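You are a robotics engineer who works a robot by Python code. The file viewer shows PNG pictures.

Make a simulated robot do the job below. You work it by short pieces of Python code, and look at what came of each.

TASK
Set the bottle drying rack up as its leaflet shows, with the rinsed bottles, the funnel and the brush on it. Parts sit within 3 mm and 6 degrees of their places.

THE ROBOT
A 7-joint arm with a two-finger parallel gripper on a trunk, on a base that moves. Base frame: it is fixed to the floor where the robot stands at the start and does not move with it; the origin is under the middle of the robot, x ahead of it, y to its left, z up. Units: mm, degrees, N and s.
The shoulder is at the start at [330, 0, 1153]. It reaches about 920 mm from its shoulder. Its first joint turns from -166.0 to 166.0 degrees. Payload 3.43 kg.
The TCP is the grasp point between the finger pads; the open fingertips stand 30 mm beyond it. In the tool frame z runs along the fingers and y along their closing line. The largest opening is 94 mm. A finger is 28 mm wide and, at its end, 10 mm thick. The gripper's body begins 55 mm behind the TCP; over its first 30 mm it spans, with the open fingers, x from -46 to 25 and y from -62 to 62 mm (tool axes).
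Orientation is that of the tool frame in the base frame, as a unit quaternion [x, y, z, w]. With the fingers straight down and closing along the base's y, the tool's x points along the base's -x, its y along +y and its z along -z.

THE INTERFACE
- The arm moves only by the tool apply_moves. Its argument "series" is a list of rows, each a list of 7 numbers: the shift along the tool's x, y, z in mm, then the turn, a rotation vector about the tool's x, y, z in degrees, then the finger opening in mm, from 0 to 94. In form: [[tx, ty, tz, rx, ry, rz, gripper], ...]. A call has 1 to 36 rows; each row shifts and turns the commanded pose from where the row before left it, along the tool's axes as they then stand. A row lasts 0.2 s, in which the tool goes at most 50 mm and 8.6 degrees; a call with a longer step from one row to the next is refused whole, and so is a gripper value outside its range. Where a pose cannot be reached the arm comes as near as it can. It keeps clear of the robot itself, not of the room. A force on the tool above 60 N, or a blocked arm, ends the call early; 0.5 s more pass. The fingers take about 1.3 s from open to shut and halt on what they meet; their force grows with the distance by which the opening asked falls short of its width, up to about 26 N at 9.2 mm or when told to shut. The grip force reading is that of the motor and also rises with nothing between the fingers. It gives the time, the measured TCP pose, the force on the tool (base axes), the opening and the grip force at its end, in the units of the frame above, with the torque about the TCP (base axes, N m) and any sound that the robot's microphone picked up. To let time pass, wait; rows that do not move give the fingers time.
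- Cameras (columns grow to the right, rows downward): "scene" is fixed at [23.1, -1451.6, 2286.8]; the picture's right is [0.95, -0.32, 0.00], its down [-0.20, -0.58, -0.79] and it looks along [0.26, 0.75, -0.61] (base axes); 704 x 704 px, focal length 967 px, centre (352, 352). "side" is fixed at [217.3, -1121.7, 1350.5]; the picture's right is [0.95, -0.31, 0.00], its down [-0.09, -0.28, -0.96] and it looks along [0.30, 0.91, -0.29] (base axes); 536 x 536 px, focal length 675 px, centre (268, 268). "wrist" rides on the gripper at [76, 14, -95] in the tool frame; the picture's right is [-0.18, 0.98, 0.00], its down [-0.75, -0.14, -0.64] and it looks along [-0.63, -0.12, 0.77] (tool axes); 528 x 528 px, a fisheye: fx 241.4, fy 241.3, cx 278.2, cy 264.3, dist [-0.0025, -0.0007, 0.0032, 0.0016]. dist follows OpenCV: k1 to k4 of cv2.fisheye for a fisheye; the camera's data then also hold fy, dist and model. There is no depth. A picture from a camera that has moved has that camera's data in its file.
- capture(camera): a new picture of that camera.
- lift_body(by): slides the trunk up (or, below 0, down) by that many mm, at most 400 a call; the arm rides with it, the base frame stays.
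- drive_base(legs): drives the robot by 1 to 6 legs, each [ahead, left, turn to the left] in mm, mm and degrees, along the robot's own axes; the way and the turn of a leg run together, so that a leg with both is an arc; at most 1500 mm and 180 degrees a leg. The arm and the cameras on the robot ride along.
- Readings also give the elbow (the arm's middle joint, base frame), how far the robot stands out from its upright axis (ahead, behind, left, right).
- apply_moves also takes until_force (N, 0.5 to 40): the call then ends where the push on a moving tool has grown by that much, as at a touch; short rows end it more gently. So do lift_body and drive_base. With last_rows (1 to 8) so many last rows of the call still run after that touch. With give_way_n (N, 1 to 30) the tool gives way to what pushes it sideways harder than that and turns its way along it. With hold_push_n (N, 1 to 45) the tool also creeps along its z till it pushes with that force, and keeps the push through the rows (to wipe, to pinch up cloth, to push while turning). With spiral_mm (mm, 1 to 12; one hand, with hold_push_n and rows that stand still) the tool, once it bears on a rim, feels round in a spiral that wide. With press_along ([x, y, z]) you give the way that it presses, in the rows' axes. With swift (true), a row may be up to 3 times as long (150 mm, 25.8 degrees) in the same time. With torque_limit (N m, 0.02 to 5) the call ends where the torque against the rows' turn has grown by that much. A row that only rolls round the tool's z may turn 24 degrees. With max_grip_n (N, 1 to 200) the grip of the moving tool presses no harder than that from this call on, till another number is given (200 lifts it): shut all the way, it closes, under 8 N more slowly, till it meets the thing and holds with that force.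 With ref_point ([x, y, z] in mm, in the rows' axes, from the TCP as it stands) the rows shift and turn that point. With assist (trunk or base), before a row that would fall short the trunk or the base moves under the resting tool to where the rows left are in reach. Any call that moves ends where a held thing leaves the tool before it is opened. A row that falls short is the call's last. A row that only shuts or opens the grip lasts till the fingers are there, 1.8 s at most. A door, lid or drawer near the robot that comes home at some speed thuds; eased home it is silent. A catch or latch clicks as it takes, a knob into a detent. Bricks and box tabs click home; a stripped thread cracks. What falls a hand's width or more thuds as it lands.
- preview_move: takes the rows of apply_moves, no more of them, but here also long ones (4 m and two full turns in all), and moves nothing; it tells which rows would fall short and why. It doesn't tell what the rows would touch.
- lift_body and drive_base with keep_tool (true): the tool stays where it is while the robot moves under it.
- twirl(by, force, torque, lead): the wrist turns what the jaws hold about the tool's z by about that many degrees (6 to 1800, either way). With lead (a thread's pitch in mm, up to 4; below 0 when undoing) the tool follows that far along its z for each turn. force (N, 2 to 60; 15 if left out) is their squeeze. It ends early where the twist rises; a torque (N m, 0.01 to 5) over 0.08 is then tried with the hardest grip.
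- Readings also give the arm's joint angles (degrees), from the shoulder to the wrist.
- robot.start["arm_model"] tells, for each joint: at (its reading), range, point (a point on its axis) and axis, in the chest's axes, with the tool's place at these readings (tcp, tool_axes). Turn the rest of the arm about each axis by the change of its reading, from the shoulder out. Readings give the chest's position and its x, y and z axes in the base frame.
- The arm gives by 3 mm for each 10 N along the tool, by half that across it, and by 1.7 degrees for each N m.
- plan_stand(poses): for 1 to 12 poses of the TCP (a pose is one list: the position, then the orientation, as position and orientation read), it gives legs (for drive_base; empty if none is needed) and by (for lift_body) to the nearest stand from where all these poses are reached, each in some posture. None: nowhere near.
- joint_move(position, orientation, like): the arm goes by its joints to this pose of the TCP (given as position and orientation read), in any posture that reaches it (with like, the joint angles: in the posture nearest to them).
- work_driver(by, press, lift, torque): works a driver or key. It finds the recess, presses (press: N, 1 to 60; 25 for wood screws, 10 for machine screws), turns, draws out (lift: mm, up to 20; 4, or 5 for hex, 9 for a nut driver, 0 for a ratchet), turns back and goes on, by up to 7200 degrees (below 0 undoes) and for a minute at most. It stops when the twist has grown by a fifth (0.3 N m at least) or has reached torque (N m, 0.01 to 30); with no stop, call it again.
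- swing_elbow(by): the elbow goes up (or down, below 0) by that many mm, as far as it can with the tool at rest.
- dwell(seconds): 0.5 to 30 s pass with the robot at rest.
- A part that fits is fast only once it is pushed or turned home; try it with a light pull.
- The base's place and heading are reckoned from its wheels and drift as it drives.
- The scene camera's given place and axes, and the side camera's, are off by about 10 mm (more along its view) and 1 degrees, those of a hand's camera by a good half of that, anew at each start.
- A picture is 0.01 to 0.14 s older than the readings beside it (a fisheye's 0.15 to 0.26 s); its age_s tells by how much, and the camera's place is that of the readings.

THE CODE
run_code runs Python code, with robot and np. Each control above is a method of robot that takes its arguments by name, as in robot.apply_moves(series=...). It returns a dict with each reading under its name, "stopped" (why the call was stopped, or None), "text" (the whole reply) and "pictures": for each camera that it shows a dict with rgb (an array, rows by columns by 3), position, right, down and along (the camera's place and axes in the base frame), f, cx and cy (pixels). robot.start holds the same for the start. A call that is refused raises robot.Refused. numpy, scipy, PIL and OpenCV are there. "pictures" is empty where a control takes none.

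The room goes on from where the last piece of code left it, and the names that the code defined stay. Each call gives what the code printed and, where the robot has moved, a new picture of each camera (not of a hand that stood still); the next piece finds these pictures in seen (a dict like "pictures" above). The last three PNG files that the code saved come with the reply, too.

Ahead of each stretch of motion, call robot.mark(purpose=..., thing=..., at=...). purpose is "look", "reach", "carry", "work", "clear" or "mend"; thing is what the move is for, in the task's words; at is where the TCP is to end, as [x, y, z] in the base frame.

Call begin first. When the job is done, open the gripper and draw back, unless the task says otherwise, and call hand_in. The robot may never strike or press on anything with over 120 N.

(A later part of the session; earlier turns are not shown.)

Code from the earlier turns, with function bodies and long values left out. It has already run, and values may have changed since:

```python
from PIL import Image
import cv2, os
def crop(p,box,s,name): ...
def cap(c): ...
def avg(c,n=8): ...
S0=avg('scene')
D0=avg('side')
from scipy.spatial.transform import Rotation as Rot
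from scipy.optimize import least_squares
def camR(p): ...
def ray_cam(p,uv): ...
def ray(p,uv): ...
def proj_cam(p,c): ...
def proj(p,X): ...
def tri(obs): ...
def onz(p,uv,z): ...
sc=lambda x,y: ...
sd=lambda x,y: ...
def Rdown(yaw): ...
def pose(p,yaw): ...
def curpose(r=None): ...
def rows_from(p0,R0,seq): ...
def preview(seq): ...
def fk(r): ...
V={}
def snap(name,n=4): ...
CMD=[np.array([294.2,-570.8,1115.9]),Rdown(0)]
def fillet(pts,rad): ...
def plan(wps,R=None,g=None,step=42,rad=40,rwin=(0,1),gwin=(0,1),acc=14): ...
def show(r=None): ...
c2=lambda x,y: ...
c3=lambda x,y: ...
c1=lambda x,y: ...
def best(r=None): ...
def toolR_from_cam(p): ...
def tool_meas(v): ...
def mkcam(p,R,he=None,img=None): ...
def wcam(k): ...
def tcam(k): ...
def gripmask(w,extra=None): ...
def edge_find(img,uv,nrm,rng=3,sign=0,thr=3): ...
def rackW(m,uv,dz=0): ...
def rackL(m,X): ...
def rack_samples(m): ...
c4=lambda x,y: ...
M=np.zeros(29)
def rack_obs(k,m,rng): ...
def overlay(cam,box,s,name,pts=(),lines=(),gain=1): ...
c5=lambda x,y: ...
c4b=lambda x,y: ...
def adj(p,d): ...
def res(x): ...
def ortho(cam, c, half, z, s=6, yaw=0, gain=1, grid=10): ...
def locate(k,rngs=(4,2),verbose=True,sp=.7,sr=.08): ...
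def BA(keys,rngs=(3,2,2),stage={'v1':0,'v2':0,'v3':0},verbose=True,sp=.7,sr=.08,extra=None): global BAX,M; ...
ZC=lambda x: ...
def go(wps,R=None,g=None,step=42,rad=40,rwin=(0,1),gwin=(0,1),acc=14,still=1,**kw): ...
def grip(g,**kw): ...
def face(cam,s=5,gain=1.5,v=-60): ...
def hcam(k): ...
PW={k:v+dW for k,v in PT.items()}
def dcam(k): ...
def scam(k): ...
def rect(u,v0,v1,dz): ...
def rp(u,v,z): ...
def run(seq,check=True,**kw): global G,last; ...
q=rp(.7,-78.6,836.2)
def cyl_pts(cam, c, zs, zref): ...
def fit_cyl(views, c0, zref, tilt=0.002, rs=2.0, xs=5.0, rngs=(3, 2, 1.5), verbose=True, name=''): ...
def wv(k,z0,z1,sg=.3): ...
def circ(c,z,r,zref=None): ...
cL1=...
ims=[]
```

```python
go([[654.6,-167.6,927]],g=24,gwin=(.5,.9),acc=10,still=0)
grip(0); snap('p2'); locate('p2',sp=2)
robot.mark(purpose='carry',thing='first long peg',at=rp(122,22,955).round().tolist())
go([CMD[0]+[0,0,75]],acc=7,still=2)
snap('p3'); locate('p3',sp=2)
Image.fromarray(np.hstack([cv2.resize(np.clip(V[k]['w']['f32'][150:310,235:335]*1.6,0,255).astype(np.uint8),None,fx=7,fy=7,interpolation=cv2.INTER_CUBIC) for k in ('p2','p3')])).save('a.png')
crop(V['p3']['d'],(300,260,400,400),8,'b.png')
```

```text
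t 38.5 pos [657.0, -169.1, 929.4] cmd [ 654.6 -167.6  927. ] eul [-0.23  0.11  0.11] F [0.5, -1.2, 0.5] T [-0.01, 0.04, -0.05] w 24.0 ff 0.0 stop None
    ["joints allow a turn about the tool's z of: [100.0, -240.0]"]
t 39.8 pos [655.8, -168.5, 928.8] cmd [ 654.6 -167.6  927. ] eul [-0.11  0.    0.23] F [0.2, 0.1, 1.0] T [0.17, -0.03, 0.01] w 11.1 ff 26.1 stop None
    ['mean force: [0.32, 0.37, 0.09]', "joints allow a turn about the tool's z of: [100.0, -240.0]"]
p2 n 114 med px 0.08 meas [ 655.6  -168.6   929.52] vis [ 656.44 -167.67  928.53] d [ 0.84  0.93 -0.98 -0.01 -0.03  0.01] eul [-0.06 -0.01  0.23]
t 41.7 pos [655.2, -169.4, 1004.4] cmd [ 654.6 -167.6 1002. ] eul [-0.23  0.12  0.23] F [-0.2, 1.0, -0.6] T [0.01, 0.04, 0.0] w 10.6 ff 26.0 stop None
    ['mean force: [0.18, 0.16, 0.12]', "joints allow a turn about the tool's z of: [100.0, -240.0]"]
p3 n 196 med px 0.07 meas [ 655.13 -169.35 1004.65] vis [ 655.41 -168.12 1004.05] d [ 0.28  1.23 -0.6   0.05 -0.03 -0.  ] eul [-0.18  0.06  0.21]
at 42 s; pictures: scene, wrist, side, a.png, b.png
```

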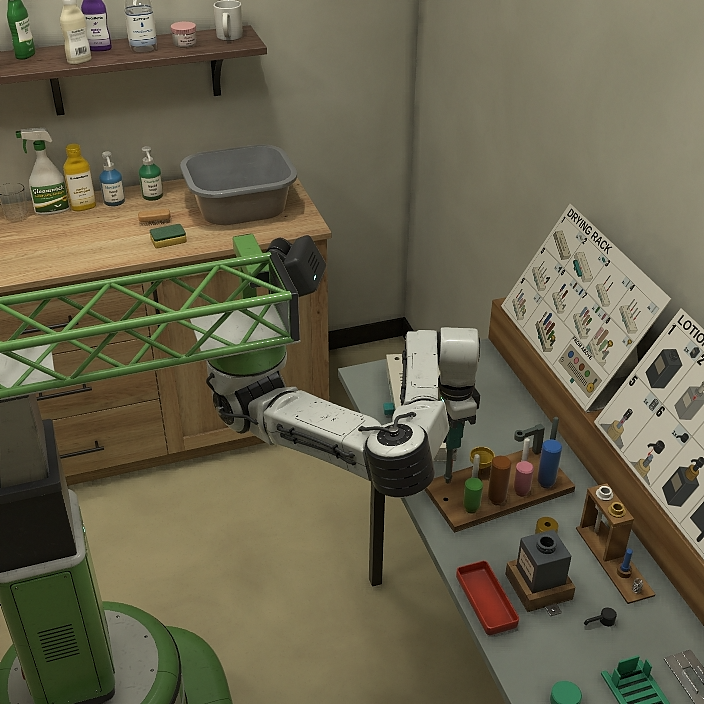

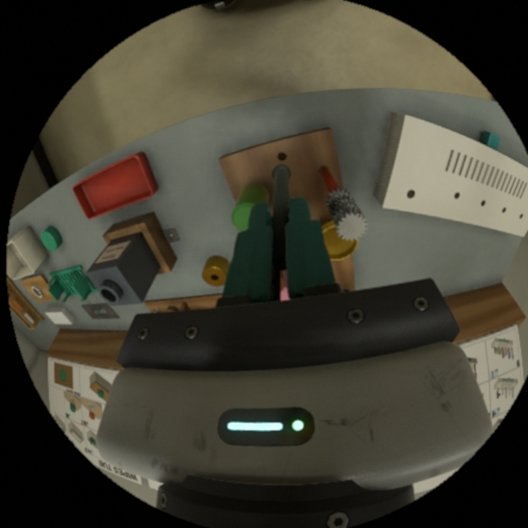

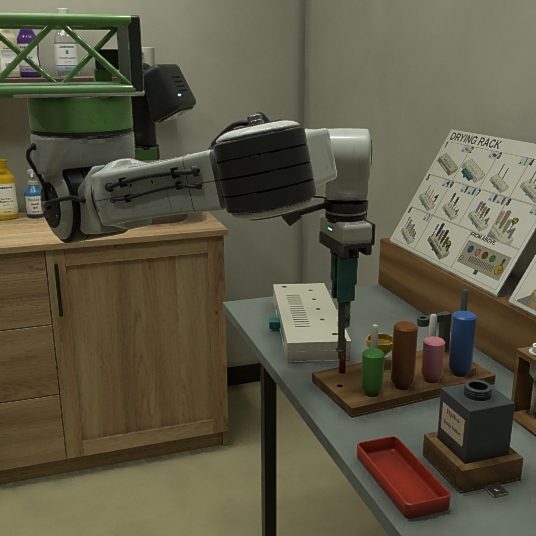

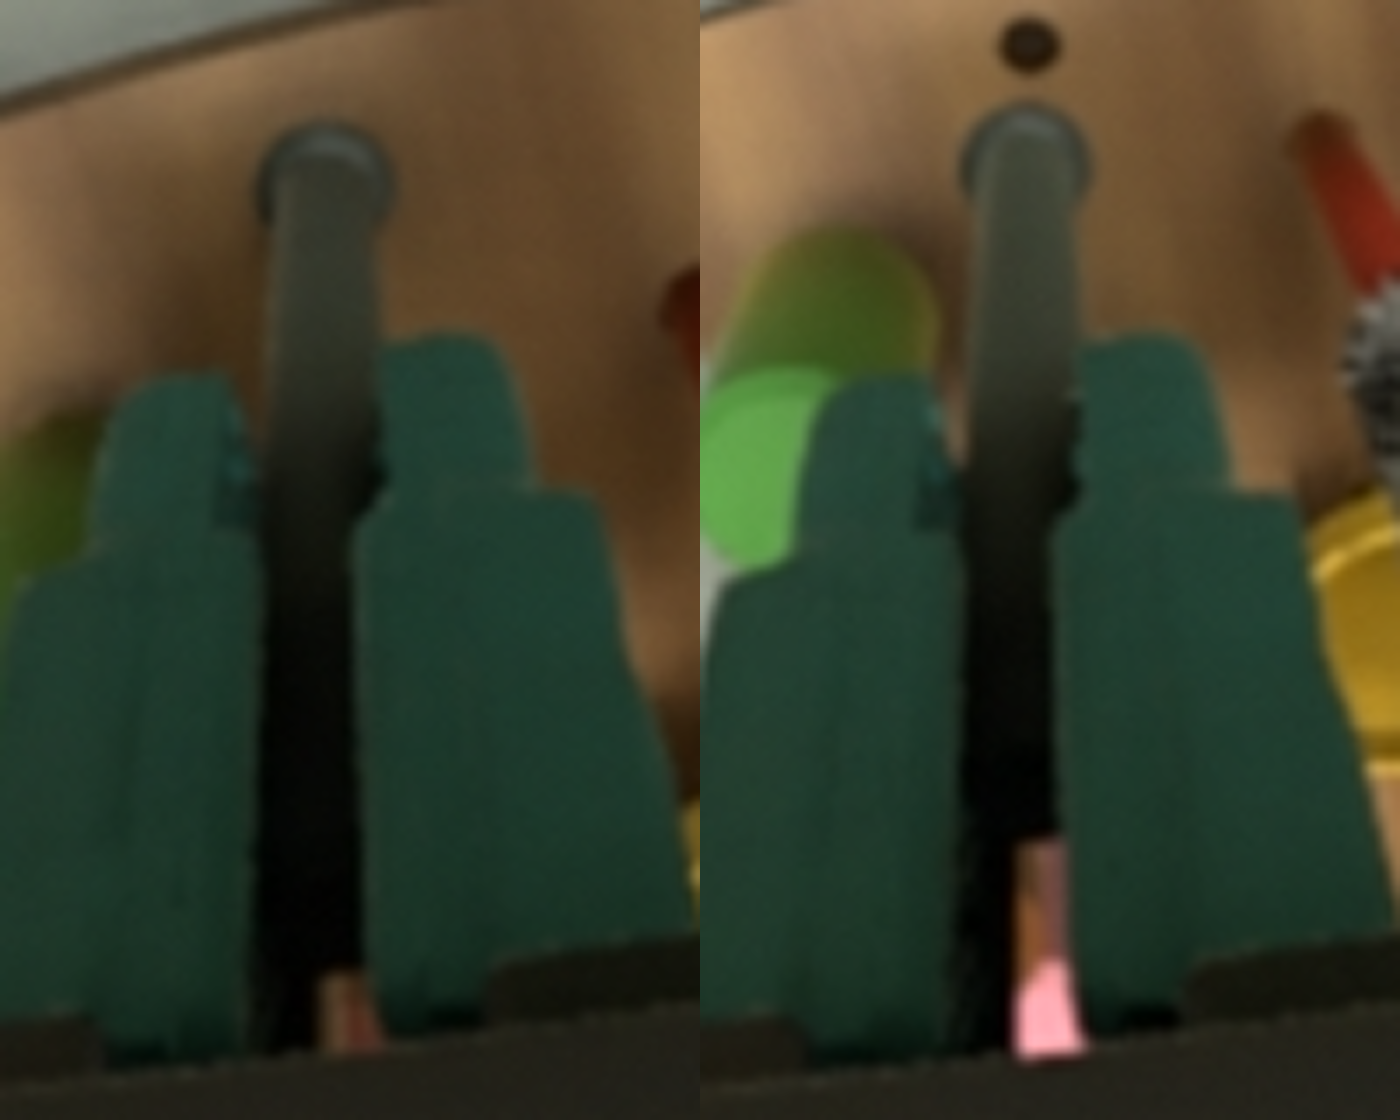

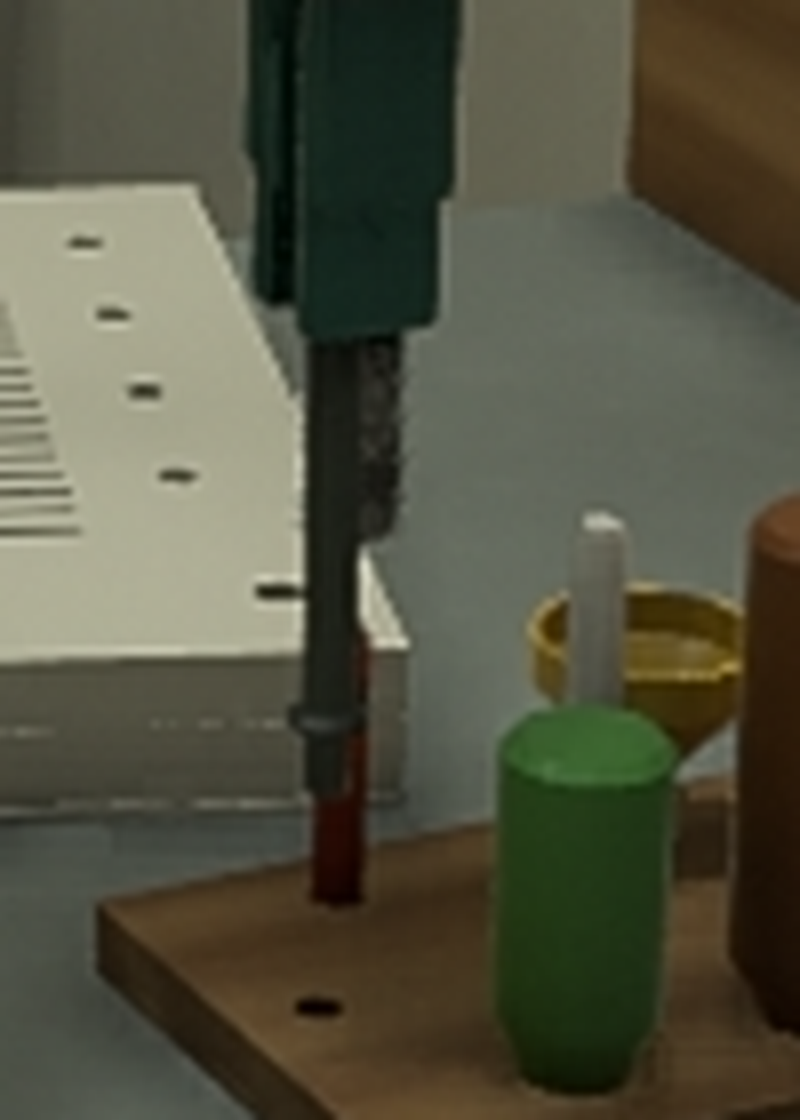

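```python
def fit_circle(cam,c0,z,r0,angs=None,rs=.3,rngs=(3,2,1.5),sign=0,mk=None):
    c=np.r_[c0[:2],r0].astype(float); t=np.radians(np.arange(0,360,10) if angs is None else angs); d=np.c_[np.cos(t),np.sin(t),0*t]
    f=lambda c:np.array([c[0],c[1],z])+c[2]*d
    for rng in rngs:
        X=f(c); uv=proj(cam,X); tg=proj(cam,X+.1*np.c_[-d[:,1],d[:,0],0*t])-uv; n=np.c_[tg[:,1],-tg[:,0]]; n/=np.linalg.norm(n,axis=1)[:,None]
        n*=np.sign(((proj(cam,X+.1*d)-uv)*n).sum(1))[:,None]
        e,ok=edge_find(cam['f32'],uv,n,rng,sign,2)
        if mk is not None: ui=np.clip(uv.round().astype(int),0,527); ok&=mk[ui[:,1],ui[:,0]]==0
        s=least_squares(lambda c:np.r_[((proj(cam,f(c))-e)*n).sum(1)[ok]/.3,(c[2]-r0)/rs],c,loss='cauchy'); c=s.x
    return c,int(ok.sum()),round(float(np.median(np.abs(s.fun))*.3),2)
cp=lambda x,y:np.array([235+x/7-.5,150+y/7-.5]); dp=lambda x,y:np.array([300+x/8-.5,260+y/8-.5])
print('hole',tri([(wcam('p3'),cp(329,45)),(dcam('p3'),dp(319,1006))]))
print('collar',tri([(wcam('p3'),cp(326,163)),(dcam('p3'),dp(328,719))]))
print('collar before',tri([(wcam('p2'),cp(325,183)),(dcam('v0'),sd(478,686))]))
print(fit_circle(wcam('p3'),[655,-167.5],814.5,5.2))
overlay(dcam('p3'),(325,295,360,395),14,'t.png',gain=2); a=np.array(Image.open('t.png'))
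overlay(dcam('p2'),(325,295,360,395),14,'t.png',gain=2); b=np.array(Image.open('t.png'))
overlay(scam('p3'),(435,410,470,510),14,'t.png',gain=2); c=np.array(Image.open('t.png')); os.remove('t.png')
Image.fromarray(np.hstack([a,b,c])).save('a.png')
```

```text
hole (array([ 654.81, -168.04,  816.58]), [array([ 0. , -0.3]), array([ 0.2, -0.1])])
collar (array([ 654.56, -168.6 ,  883.25]), [array([ 0. , -0.1]), array([ 0.1, -0. ])])
collar before (array([ 654.41, -167.81,  819.23]), [array([ 0. , -0.4]), array([ 0.2, -0.1])])
(array([ 655.88, -168.15,    5.04]), 36, 0.04)
at 42 s; pictures: a.png
```

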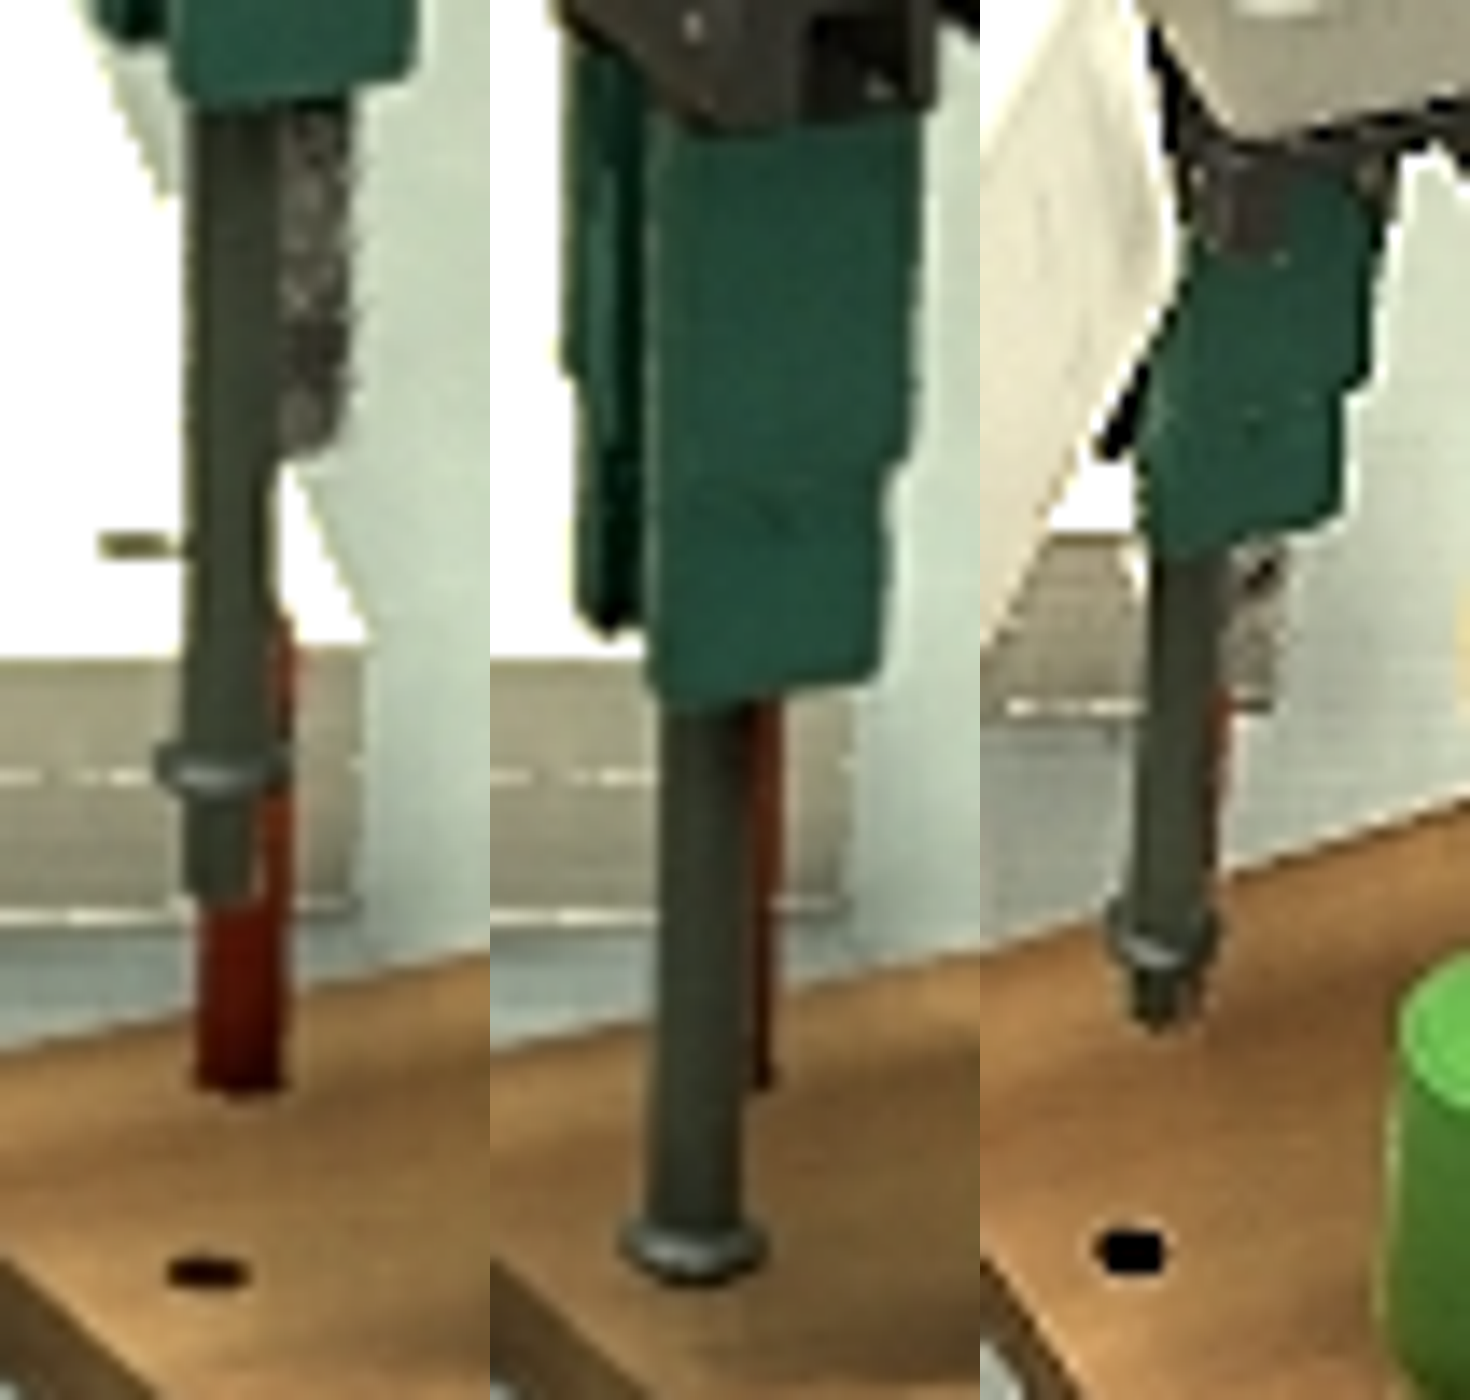

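```python
HO=[rackW(M,h[:2]) for h in M[11:].reshape(6,3)]; print(HO)
tgt=HO[0]+[0.5-1.0,0.5+.3,0]; tgt[2]=989
go([[645,-110,1008],[660,-40,1008],tgt+[-12,-35,14],tgt],rad=[30,50,25],still=2)
snap('p4'); V['p4']['skip']=[0]; V['p4']['occ']=[[[270,160],[293,160],[293,210],[270,210]]]; locate('p4',sp=2)
overlay(wcam('p4'),(225,120,345,240),8,'a.png',lines=[circ(HO[0],M[2],5.2)],gain=1.3)
overlay(dcam('p4'),(285,215,345,305),14,'b.png',lines=[circ(HO[0],M[2],5.2),circ(HO[1],M[2],5.2)],gain=1.3)
```

```text
[array([763.5 , 239.99, 841.84]), array([748.8 , 181.82, 841.84]), array([734.12, 123.6 , 841.84]), array([719.38,  65.33, 841.84]), array([713.19, -12.64, 841.84]), array([714.68, 283.23, 841.84])]
t 44.8 pos [761.1, 242.6, 990.1] cmd [763.   240.79 989.  ] eul [-0.11 -0.23  0.11] F [-0.2, -0.2, -0.9] T [-0.01, 0.0, 0.03] w 10.6 ff 25.6 stop None
    ['mean force: [0.2, 0.77, 0.1]', "joints allow a turn about the tool's z of: [90.0, -250.0]"]
p4 n 214 med px 0.08 meas [760.8  241.84 990.16] vis [761.38 243.44 989.77] d [ 0.58  1.61 -0.4  -0.08  0.02  0.05] eul [-0.18 -0.18  0.16]
at 45 s; pictures: scene, wrist, side, a.png, b.png
```

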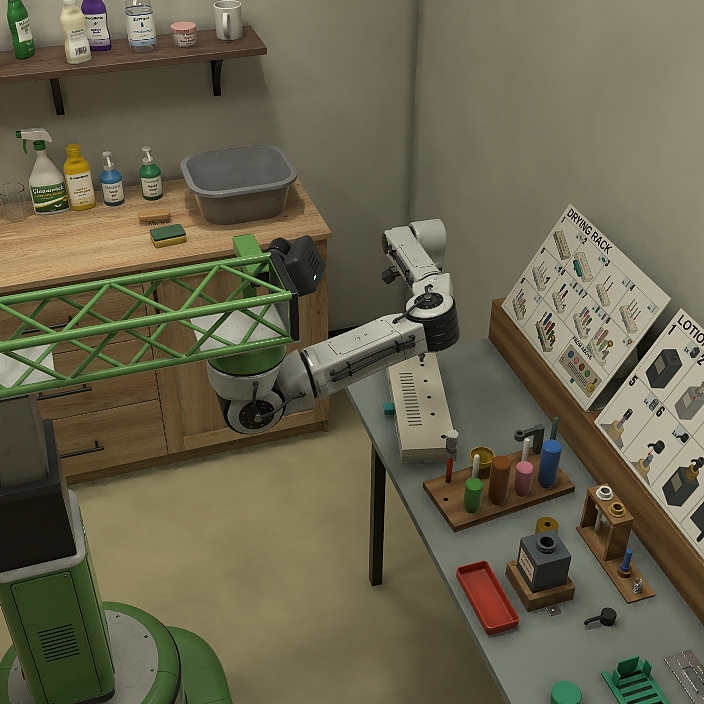

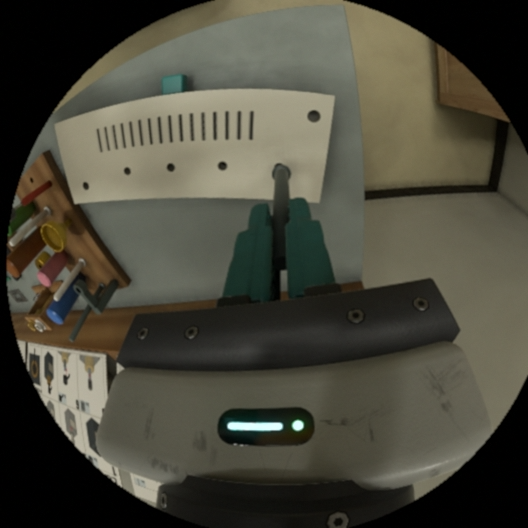

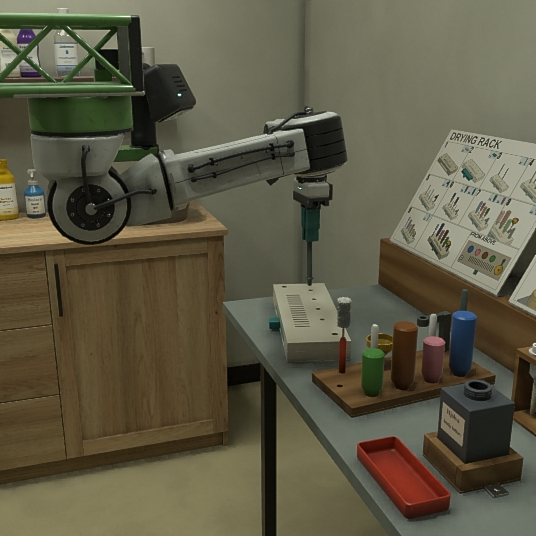

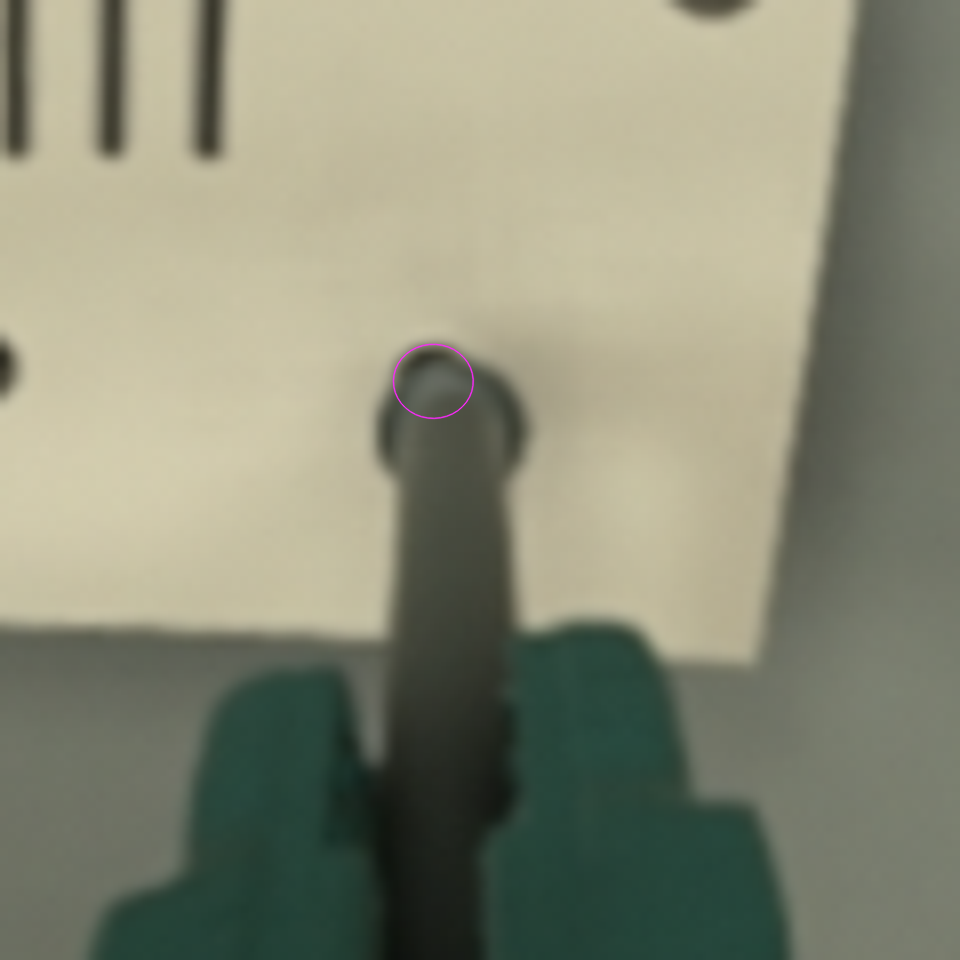

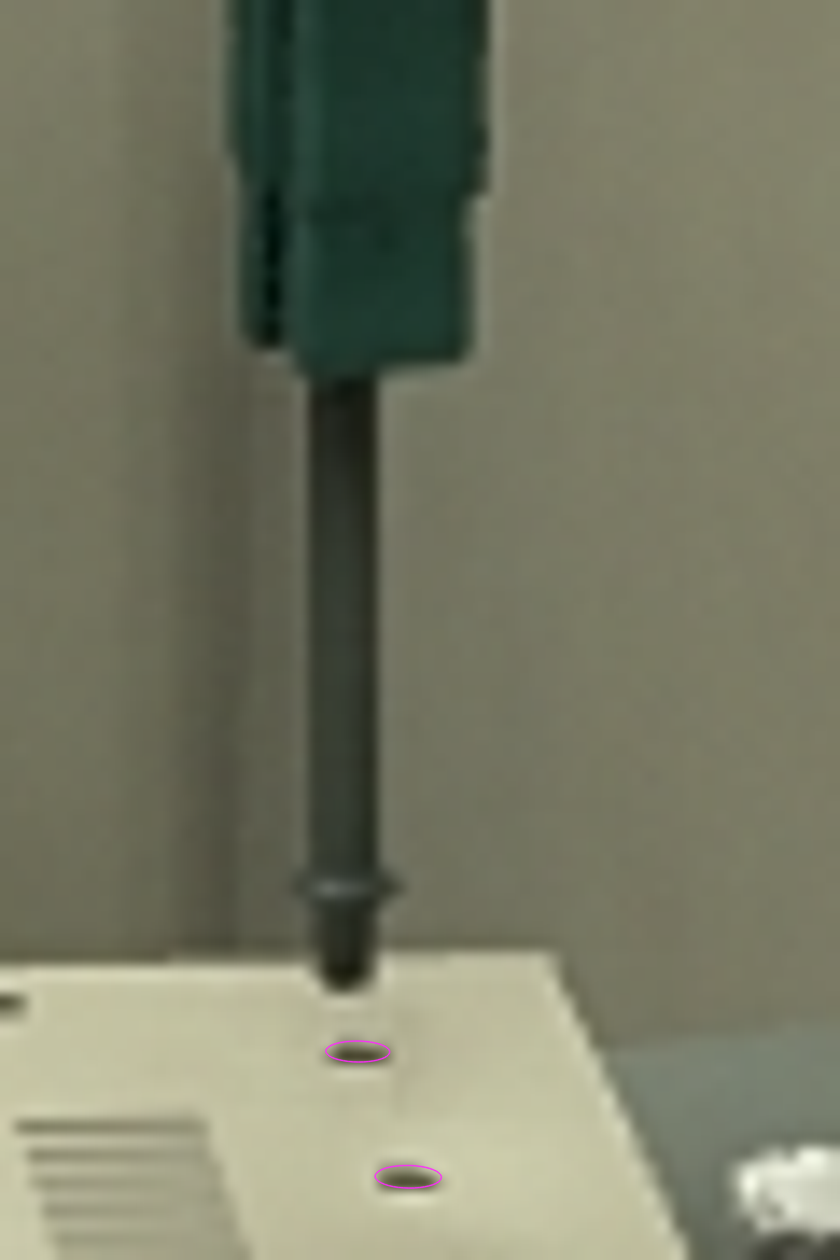

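```python
def held_peg(k,zc,zs,r=8.5,angs=np.arange(70,291,8),hole=None):
    p,R=V[k]['ba']; cam=wcam(k)
    c,n,e=fit_circle(cam,p,zc,r,angs,rs=1); uv=proj(cam,[c[0],c[1],zc])
    print('collar at z',zc,c,n,e,'px',uv)
    cy=fit_cyl([(cam,zc+22,p[2]-62,None,.3),(dcam(k),zs[0],zs[1],None,.3)],[c[0],c[1],0,0,6],zc,tilt=.05,name='axis')
    return c,cy
print('collar',tri([(wcam('p4'),np.array([225+452/8-.5,120+428/8-.5])),(dcam('p4'),np.array([285+346/14-.5,215+886/14-.5]))]))
c,cy=held_peg('p4',868.5,(880,945))
```

```text
collar (array([761.69, 242.71, 869.48]), [array([-0. ,  0.5]), array([-0.2,  0.1])])
collar at z 868.5 [761.7  242.69   8.87] 23 0.1 px [280.93 173.19]
axis xy [761.75 242.8 ] tilt deg [-0.61  0.2 ] r 5.78 sd [0.33 0.2 ] [(32, 0.09), (32, 0.08)]
at 45 s; pictures: none, as the robot has not moved
```

```python
for n_,r_,z1 in (('brown',19,918),('blue',19,918),('green',17,882),('pink',17,882)):
    fit_cyl([(dcam('p4'),838,z1,None,.3)],[*PW[n_][:2],0,0,r_],880,tilt=.05,xs=.5,name=n_+' side')
    fit_cyl([wv('v2',838,z1),wv('v3',838,z1),wv('v4',838,z1)],[*PW[n_][:2],0,0,r_],880,tilt=.05,name=n_+' wrist')
```

```text
brown side xy [ 753.53 -204.04] tilt deg [ 0.06 -0.78] r 19.36 sd [0.36 0.55] [(31, 0.12)]
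brown wrist xy [ 753.66 -204.38] tilt deg [-0.68  2.01] r 19.08 sd [0.11 0.19] [(24, 0.29), (25, 0.18), (32, 0.13)]
blue side xy [ 871.9  -193.54] tilt deg [-0.22 -0.5 ] r 20.10 sd [0.49 0.64] [(32, 0.16)]
blue wrist xy [ 873.1  -192.71] tilt deg [-0.19  0.46] r 18.92 sd [0.18 0.17] [(26, 0.15), (16, 0.14), (29, 0.09)]
green side xy [ 693.49 -208.85] tilt deg [-0.63 -0.01] r 17.22 sd [0.41 0.56] [(32, 0.12)]
green wrist xy [ 694.11 -208.7 ] tilt deg [ 0.9  -1.18] r 17.25 sd [0.14 0.33] [(31, 0.22), (25, 0.16), (25, 0.17)]
pink side xy [ 812.78 -198.89] tilt deg [-0.21 -0.22] r 17.16 sd [0.4 0.5] [(32, 0.16)]
pink wrist xy [ 813.05 -197.25] tilt deg [ 0.47 -1.27] r 17.11 sd [0.26 0.33] [(19, 0.1), (27, 0.14), (31, 0.17)]
at 45 s; pictures: none, as the robot has not moved
```

```python
def shift(dtip,L,rx=0,ry=0,rz=0):
    # new commanded pose that shifts the held tip (L below the TCP) by dtip and turns about it
    Q=Rot.from_rotvec([rx,ry,rz],degrees=True); tip=CMD[0]-[0,0,L]
    return tip+np.array(dtip,float)+Q.apply([0,0,L]),Q*CMD[1]
p,R=shift([1.6,-2.65,-6],138,.2,.4)
go([p],R=R,acc=4,still=2)
POCC=[[[270,160],[293,160],[293,210],[270,210]]]
snap('p5'); V['p5']['skip']=[0]; V['p5']['occ']=POCC; locate('p5',sp=2)
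c,cy=held_peg('p5',V['p5']['ba'][0][2]-120.8,(875,940)); print(HO[0])
```

```text
t 45.9 pos [764.7, 237.5, 985.2] cmd [765.56 237.66 983.  ] eul [0.   0.23 0.11] F [0.5, -0.2, 0.2] T [0.04, -0.01, 0.02] w 10.6 ff 25.8 stop None
    ['mean force: [-0.37, -0.8, -0.2]', "joints allow a turn about the tool's z of: [90.0, -250.0]"]
p5 n 213 med px 0.07 meas [764.44 237.08 985.09] vis [764.98 238.92 983.57] d [ 0.54  1.83 -1.51 -0.02 -0.    0.06] eul [0.07 0.24 0.13]
collar at z 862.7747167811663 [764.16 238.71   8.83] 25 0.12 px [280.92 173.11]
axis xy [764.89 238.66] tilt deg [-0.57  0.08] r 5.79 sd [0.33 0.19] [(32, 0.07), (32, 0.09)]
[763.5  239.99 841.84]
at 46 s; pictures: scene, wrist, side
```

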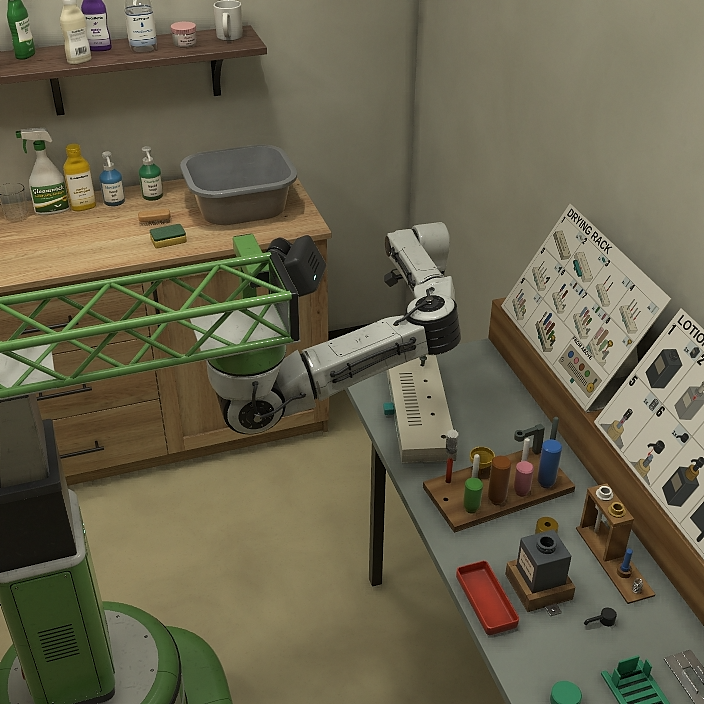

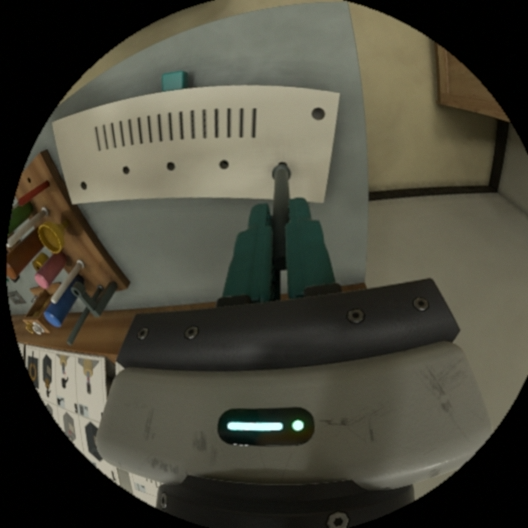

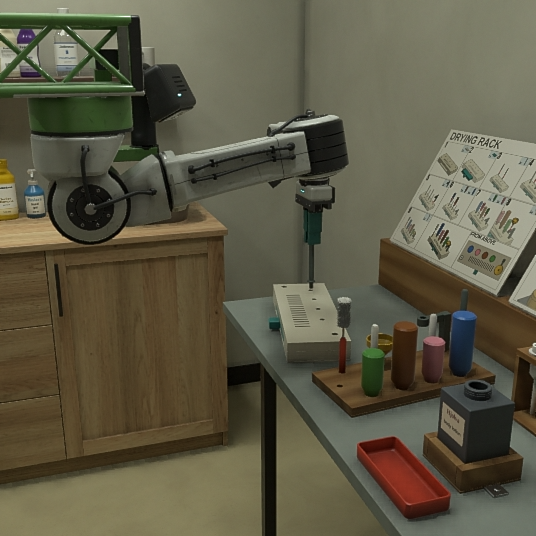

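```python
p=CMD[0]+[-.8,1.25,-1]
seq=[(p,CMD[1],0)]+[(p+[0,0,-2*i],CMD[1],0) for i in range(1,11)]
run(seq,until_force=4)
snap('p6'); V['p6']['skip']=[0]; V['p6']['occ']=POCC; locate('p6',sp=2)
c,cy=held_peg('p6',V['p6']['ba'][0][2]-120.8,(870,925)); print(HO[0])
overlay(dcam('p6'),(285,225,345,305),12,'b.png',gain=1.3)
```

```text
t 48.2 pos [764.9, 237.7, 973.4] cmd [764.76 238.91 971.95] eul [0.11 0.34 0.11] F [0.5, 0.3, -3.1] T [0.02, 0.04, 0.0] w 10.6 ff 25.8 stop stopped in row 9: the force on the tool changed by as much as was asked; the commanded pose now lies on the row's line, as far along as the tool got
    ["joints allow a turn about the tool's z of: [90.0, -250.0]", "stopped in row 9: the force on the tool changed by as much as was asked; the commanded pose now lies on the row's line, as far along as the tool got"]
p6 n 211 med px 0.08 meas [764.52 238.44 972.7 ] vis [764.65 240.14 971.13] d [ 0.13  1.7  -1.58 -0.03 -0.01  0.08] eul [0.12 0.31 0.15]
collar at z 850.3270593369216 [763.55 239.99   8.85] 28 0.11 px [280.82 172.98]
axis xy [763.33 240.07] tilt deg [ 0.62 -0.14] r 5.80 sd [0.39 0.2 ] [(32, 0.08), (32, 0.09)]
[763.5  239.99 841.84]
at 48 s; pictures: scene, wrist, side, b.png
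```

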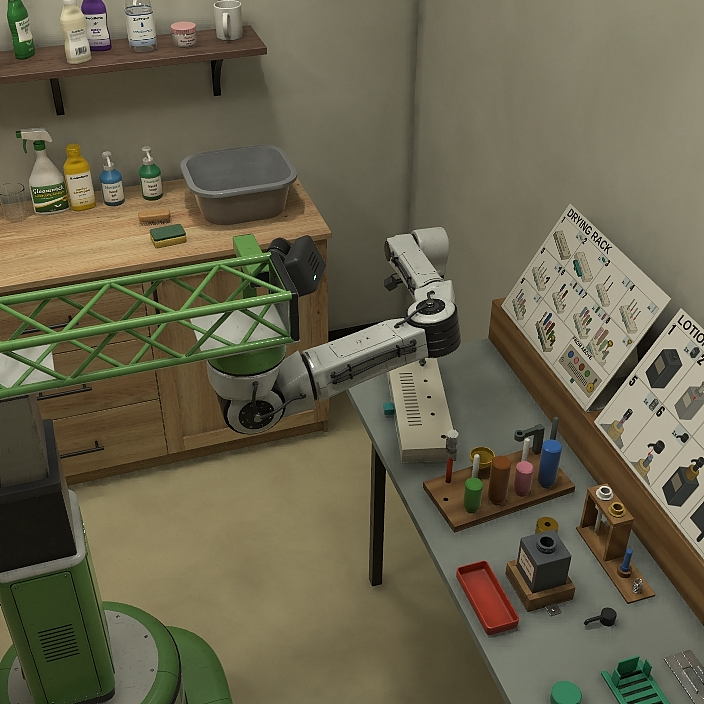

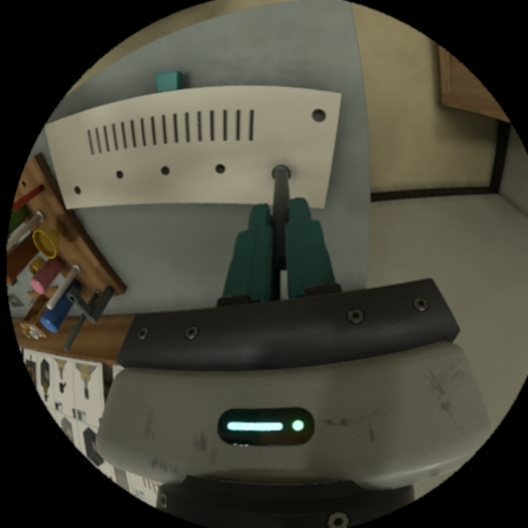

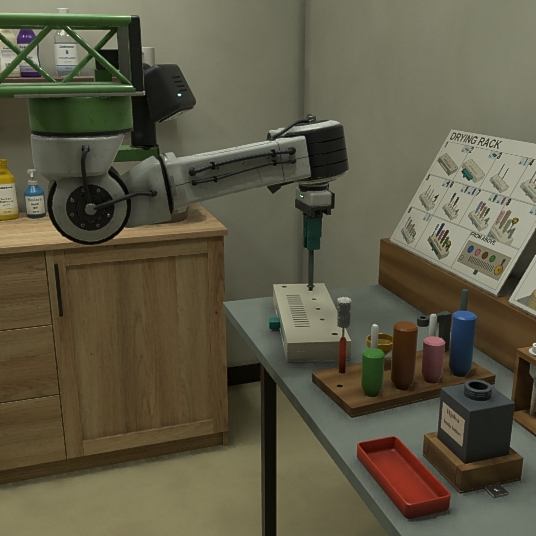

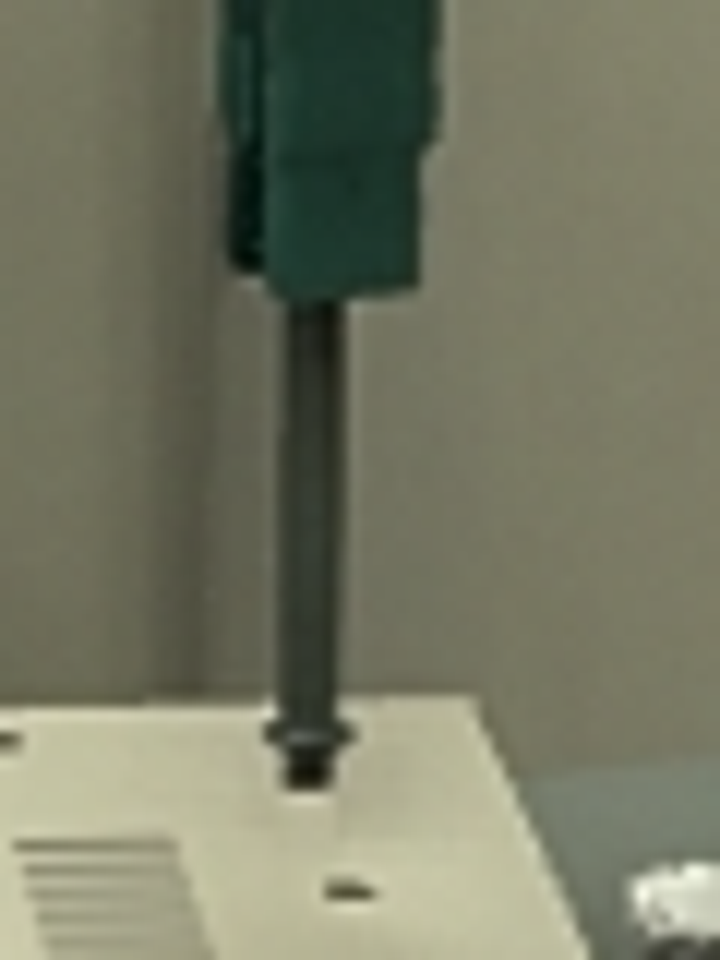

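```python
robot.mark(purpose='work',thing='first long peg',at=[764,240,964])
p=CMD[0].copy()
run([(p+[0,0,-3*i],CMD[1],0) for i in range(1,8)],until_force=28)
snap('p7'); V['p7']['skip']=[0]; V['p7']['occ']=POCC; locate('p7',sp=2)
c,cy=held_peg('p7',V['p7']['ba'][0][2]-120.8,(865,920)); print(HO[0])
overlay(dcam('p7'),(285,225,345,305),12,'b.png',gain=1.3)
Image.fromarray(np.hstack([cv2.resize(np.clip(V[k]['w']['f32'][150:310,235:335]*1.6,0,255).astype(np.uint8),None,fx=6,fy=6,interpolation=cv2.INTER_CUBIC) for k in ('p6','p7')])).save('a.png')
```

```text
t 49.8 pos [765.1, 239.3, 962.1] cmd [764.76 238.91 950.95] eul [0.11 0.34 0.11] F [-1.4, -1.6, 23.6] T [-0.14, 0.32, 0.02] w 10.7 ff 25.8 stop None
    ["joints allow a turn about the tool's z of: [90.0, -250.0]", 'heard: snap']
p7 n 207 med px 0.08 meas [764.91 238.9  962.8 ] vis [764.92 240.28 962.16] d [ 0.01  1.38 -0.64 -0.05 -0.01 -0.01] eul [0.12 0.34 0.15]
collar at z 841.3617512487343 [763.57 239.97   8.78] 28 0.09 px [280.63 172.83]
axis xy [763.35 240.16] tilt deg [ 0.69 -0.2 ] r 5.80 sd [0.42 0.19] [(32, 0.07), (32, 0.08)]
[763.5  239.99 841.84]
at 50 s; pictures: scene, wrist, side, b.png, a.png
```

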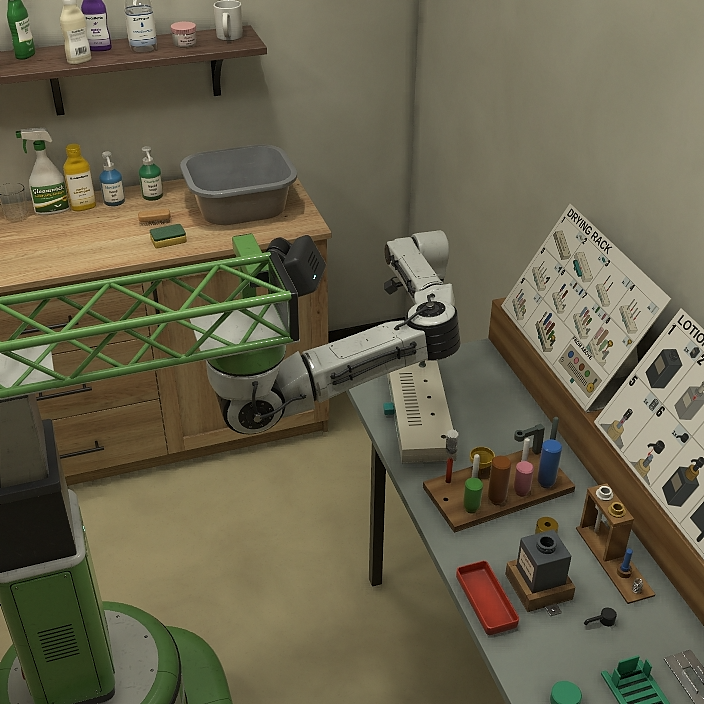

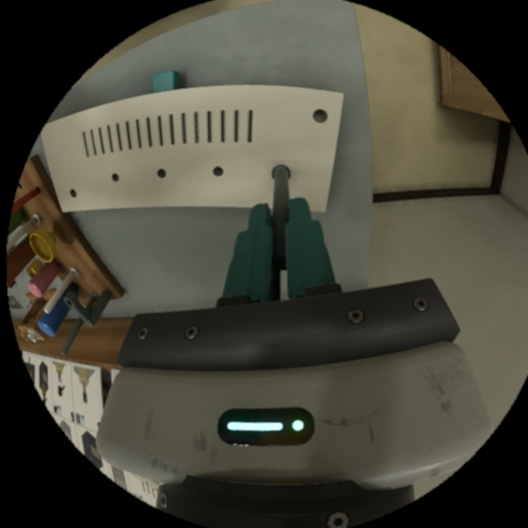

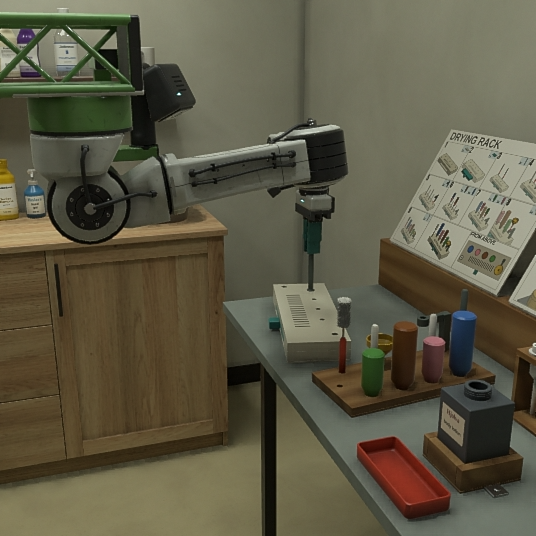

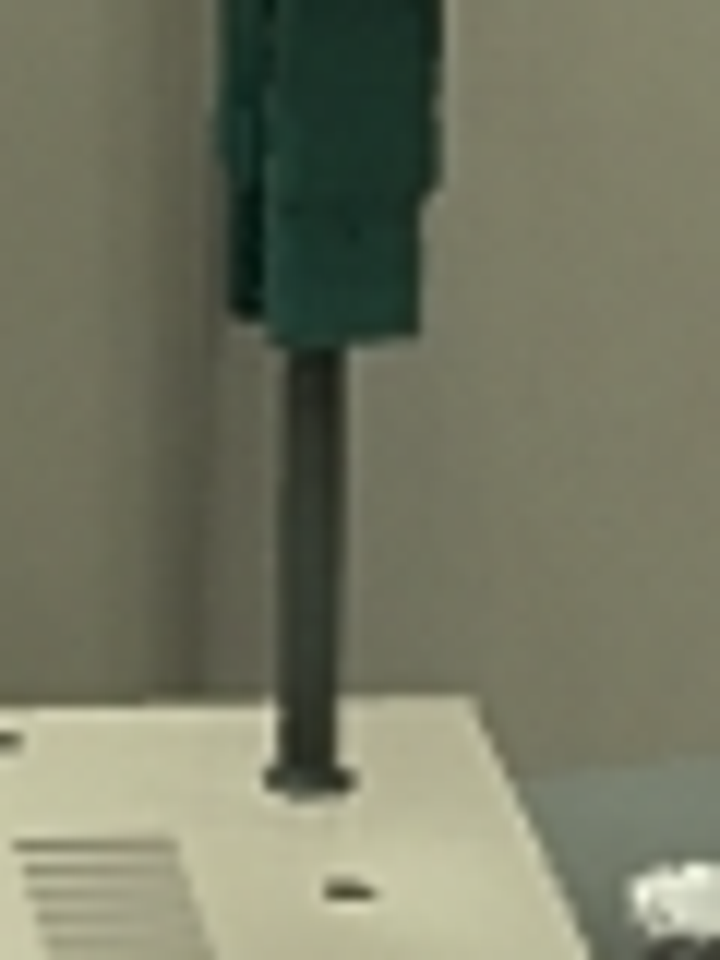

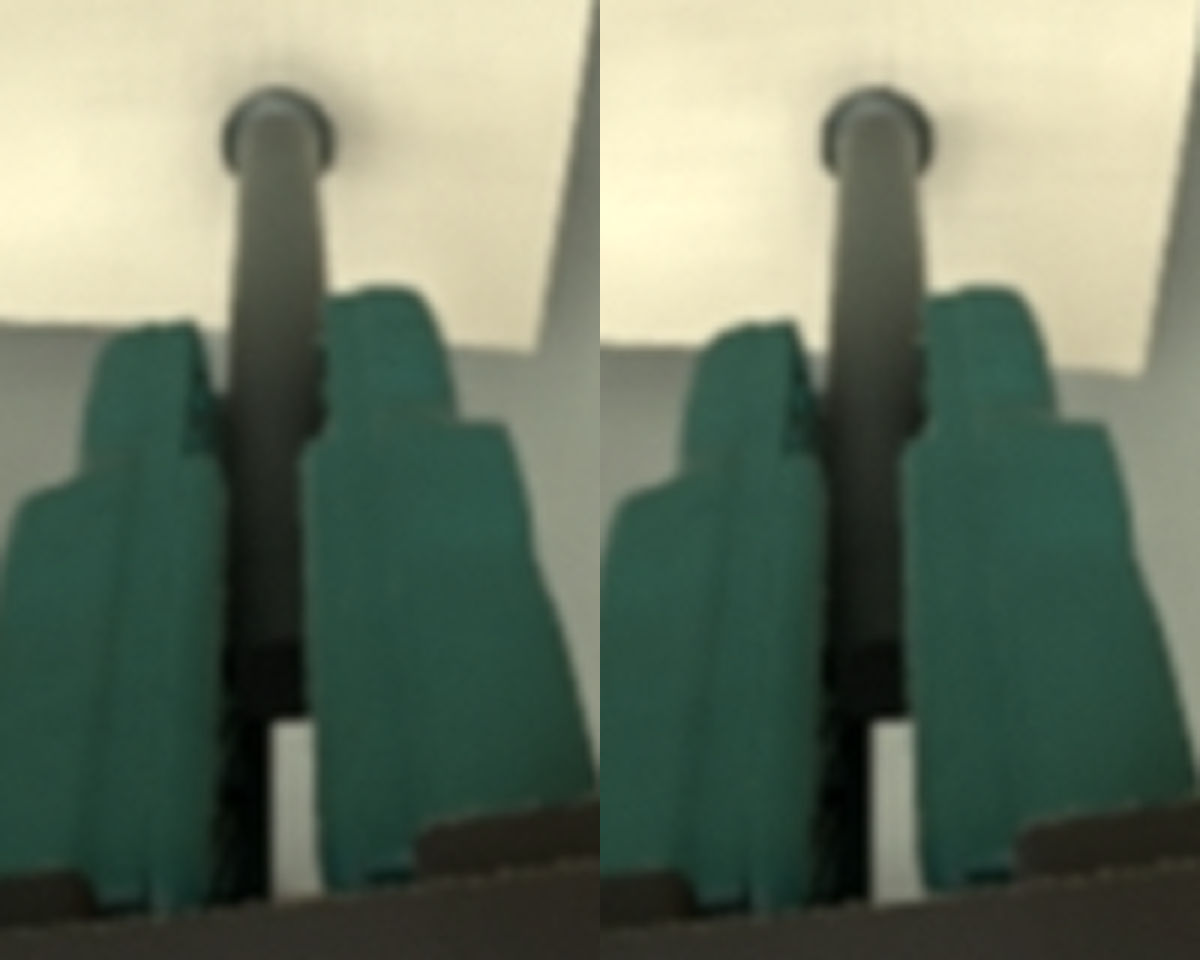

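```python
def tug(z):
    p=CMD[0].copy(); q=p.copy(); q[2]=z
    return run([((p+q)/2,CMD[1],0),(q,CMD[1],0),(q,CMD[1],0),(q,CMD[1],0)],check=False)
tug(964.3)
snap('p8'); V['p8']['skip']=[0]; V['p8']['occ']=POCC; locate('p8',sp=2)
cL2=fit_cyl([wv('p8',900,945),wv('p4',900,945),(dcam('v0'),925,948,None,.5),(scam('v0'),905,945,None,.5),wv('v2',840,890)],[903.9,-144.4,0,0,6],920,tilt=.005,name='L2')
```

```text
t 50.7 pos [765.4, 238.2, 962.6] cmd [764.76 238.91 964.3 ] eul [0.34 0.34 0.12] F [-0.1, 1.5, -4.3] T [0.13, 0.02, 0.02] w 10.6 ff 25.7 stop None
    ['mean force: [-0.01, 0.82, -3.98]', "joints allow a turn about the tool's z of: [90.0, -250.0]"]
p8 n 207 med px 0.09 meas [765.   238.44 963.24] vis [765.16 239.74 962.19] d [ 0.16  1.29 -1.05 -0.02 -0.02  0.02] eul [0.31 0.28 0.15]
L2 xy [ 904.   -145.52] tilt deg [ 0.06 -0.4 ] r 5.78 sd [0.1  0.15] [(32, 0.07), (32, 0.07), (32, 0.2), (31, 0.25), (22, 0.18)]
at 51 s; pictures: scene, wrist, side
```

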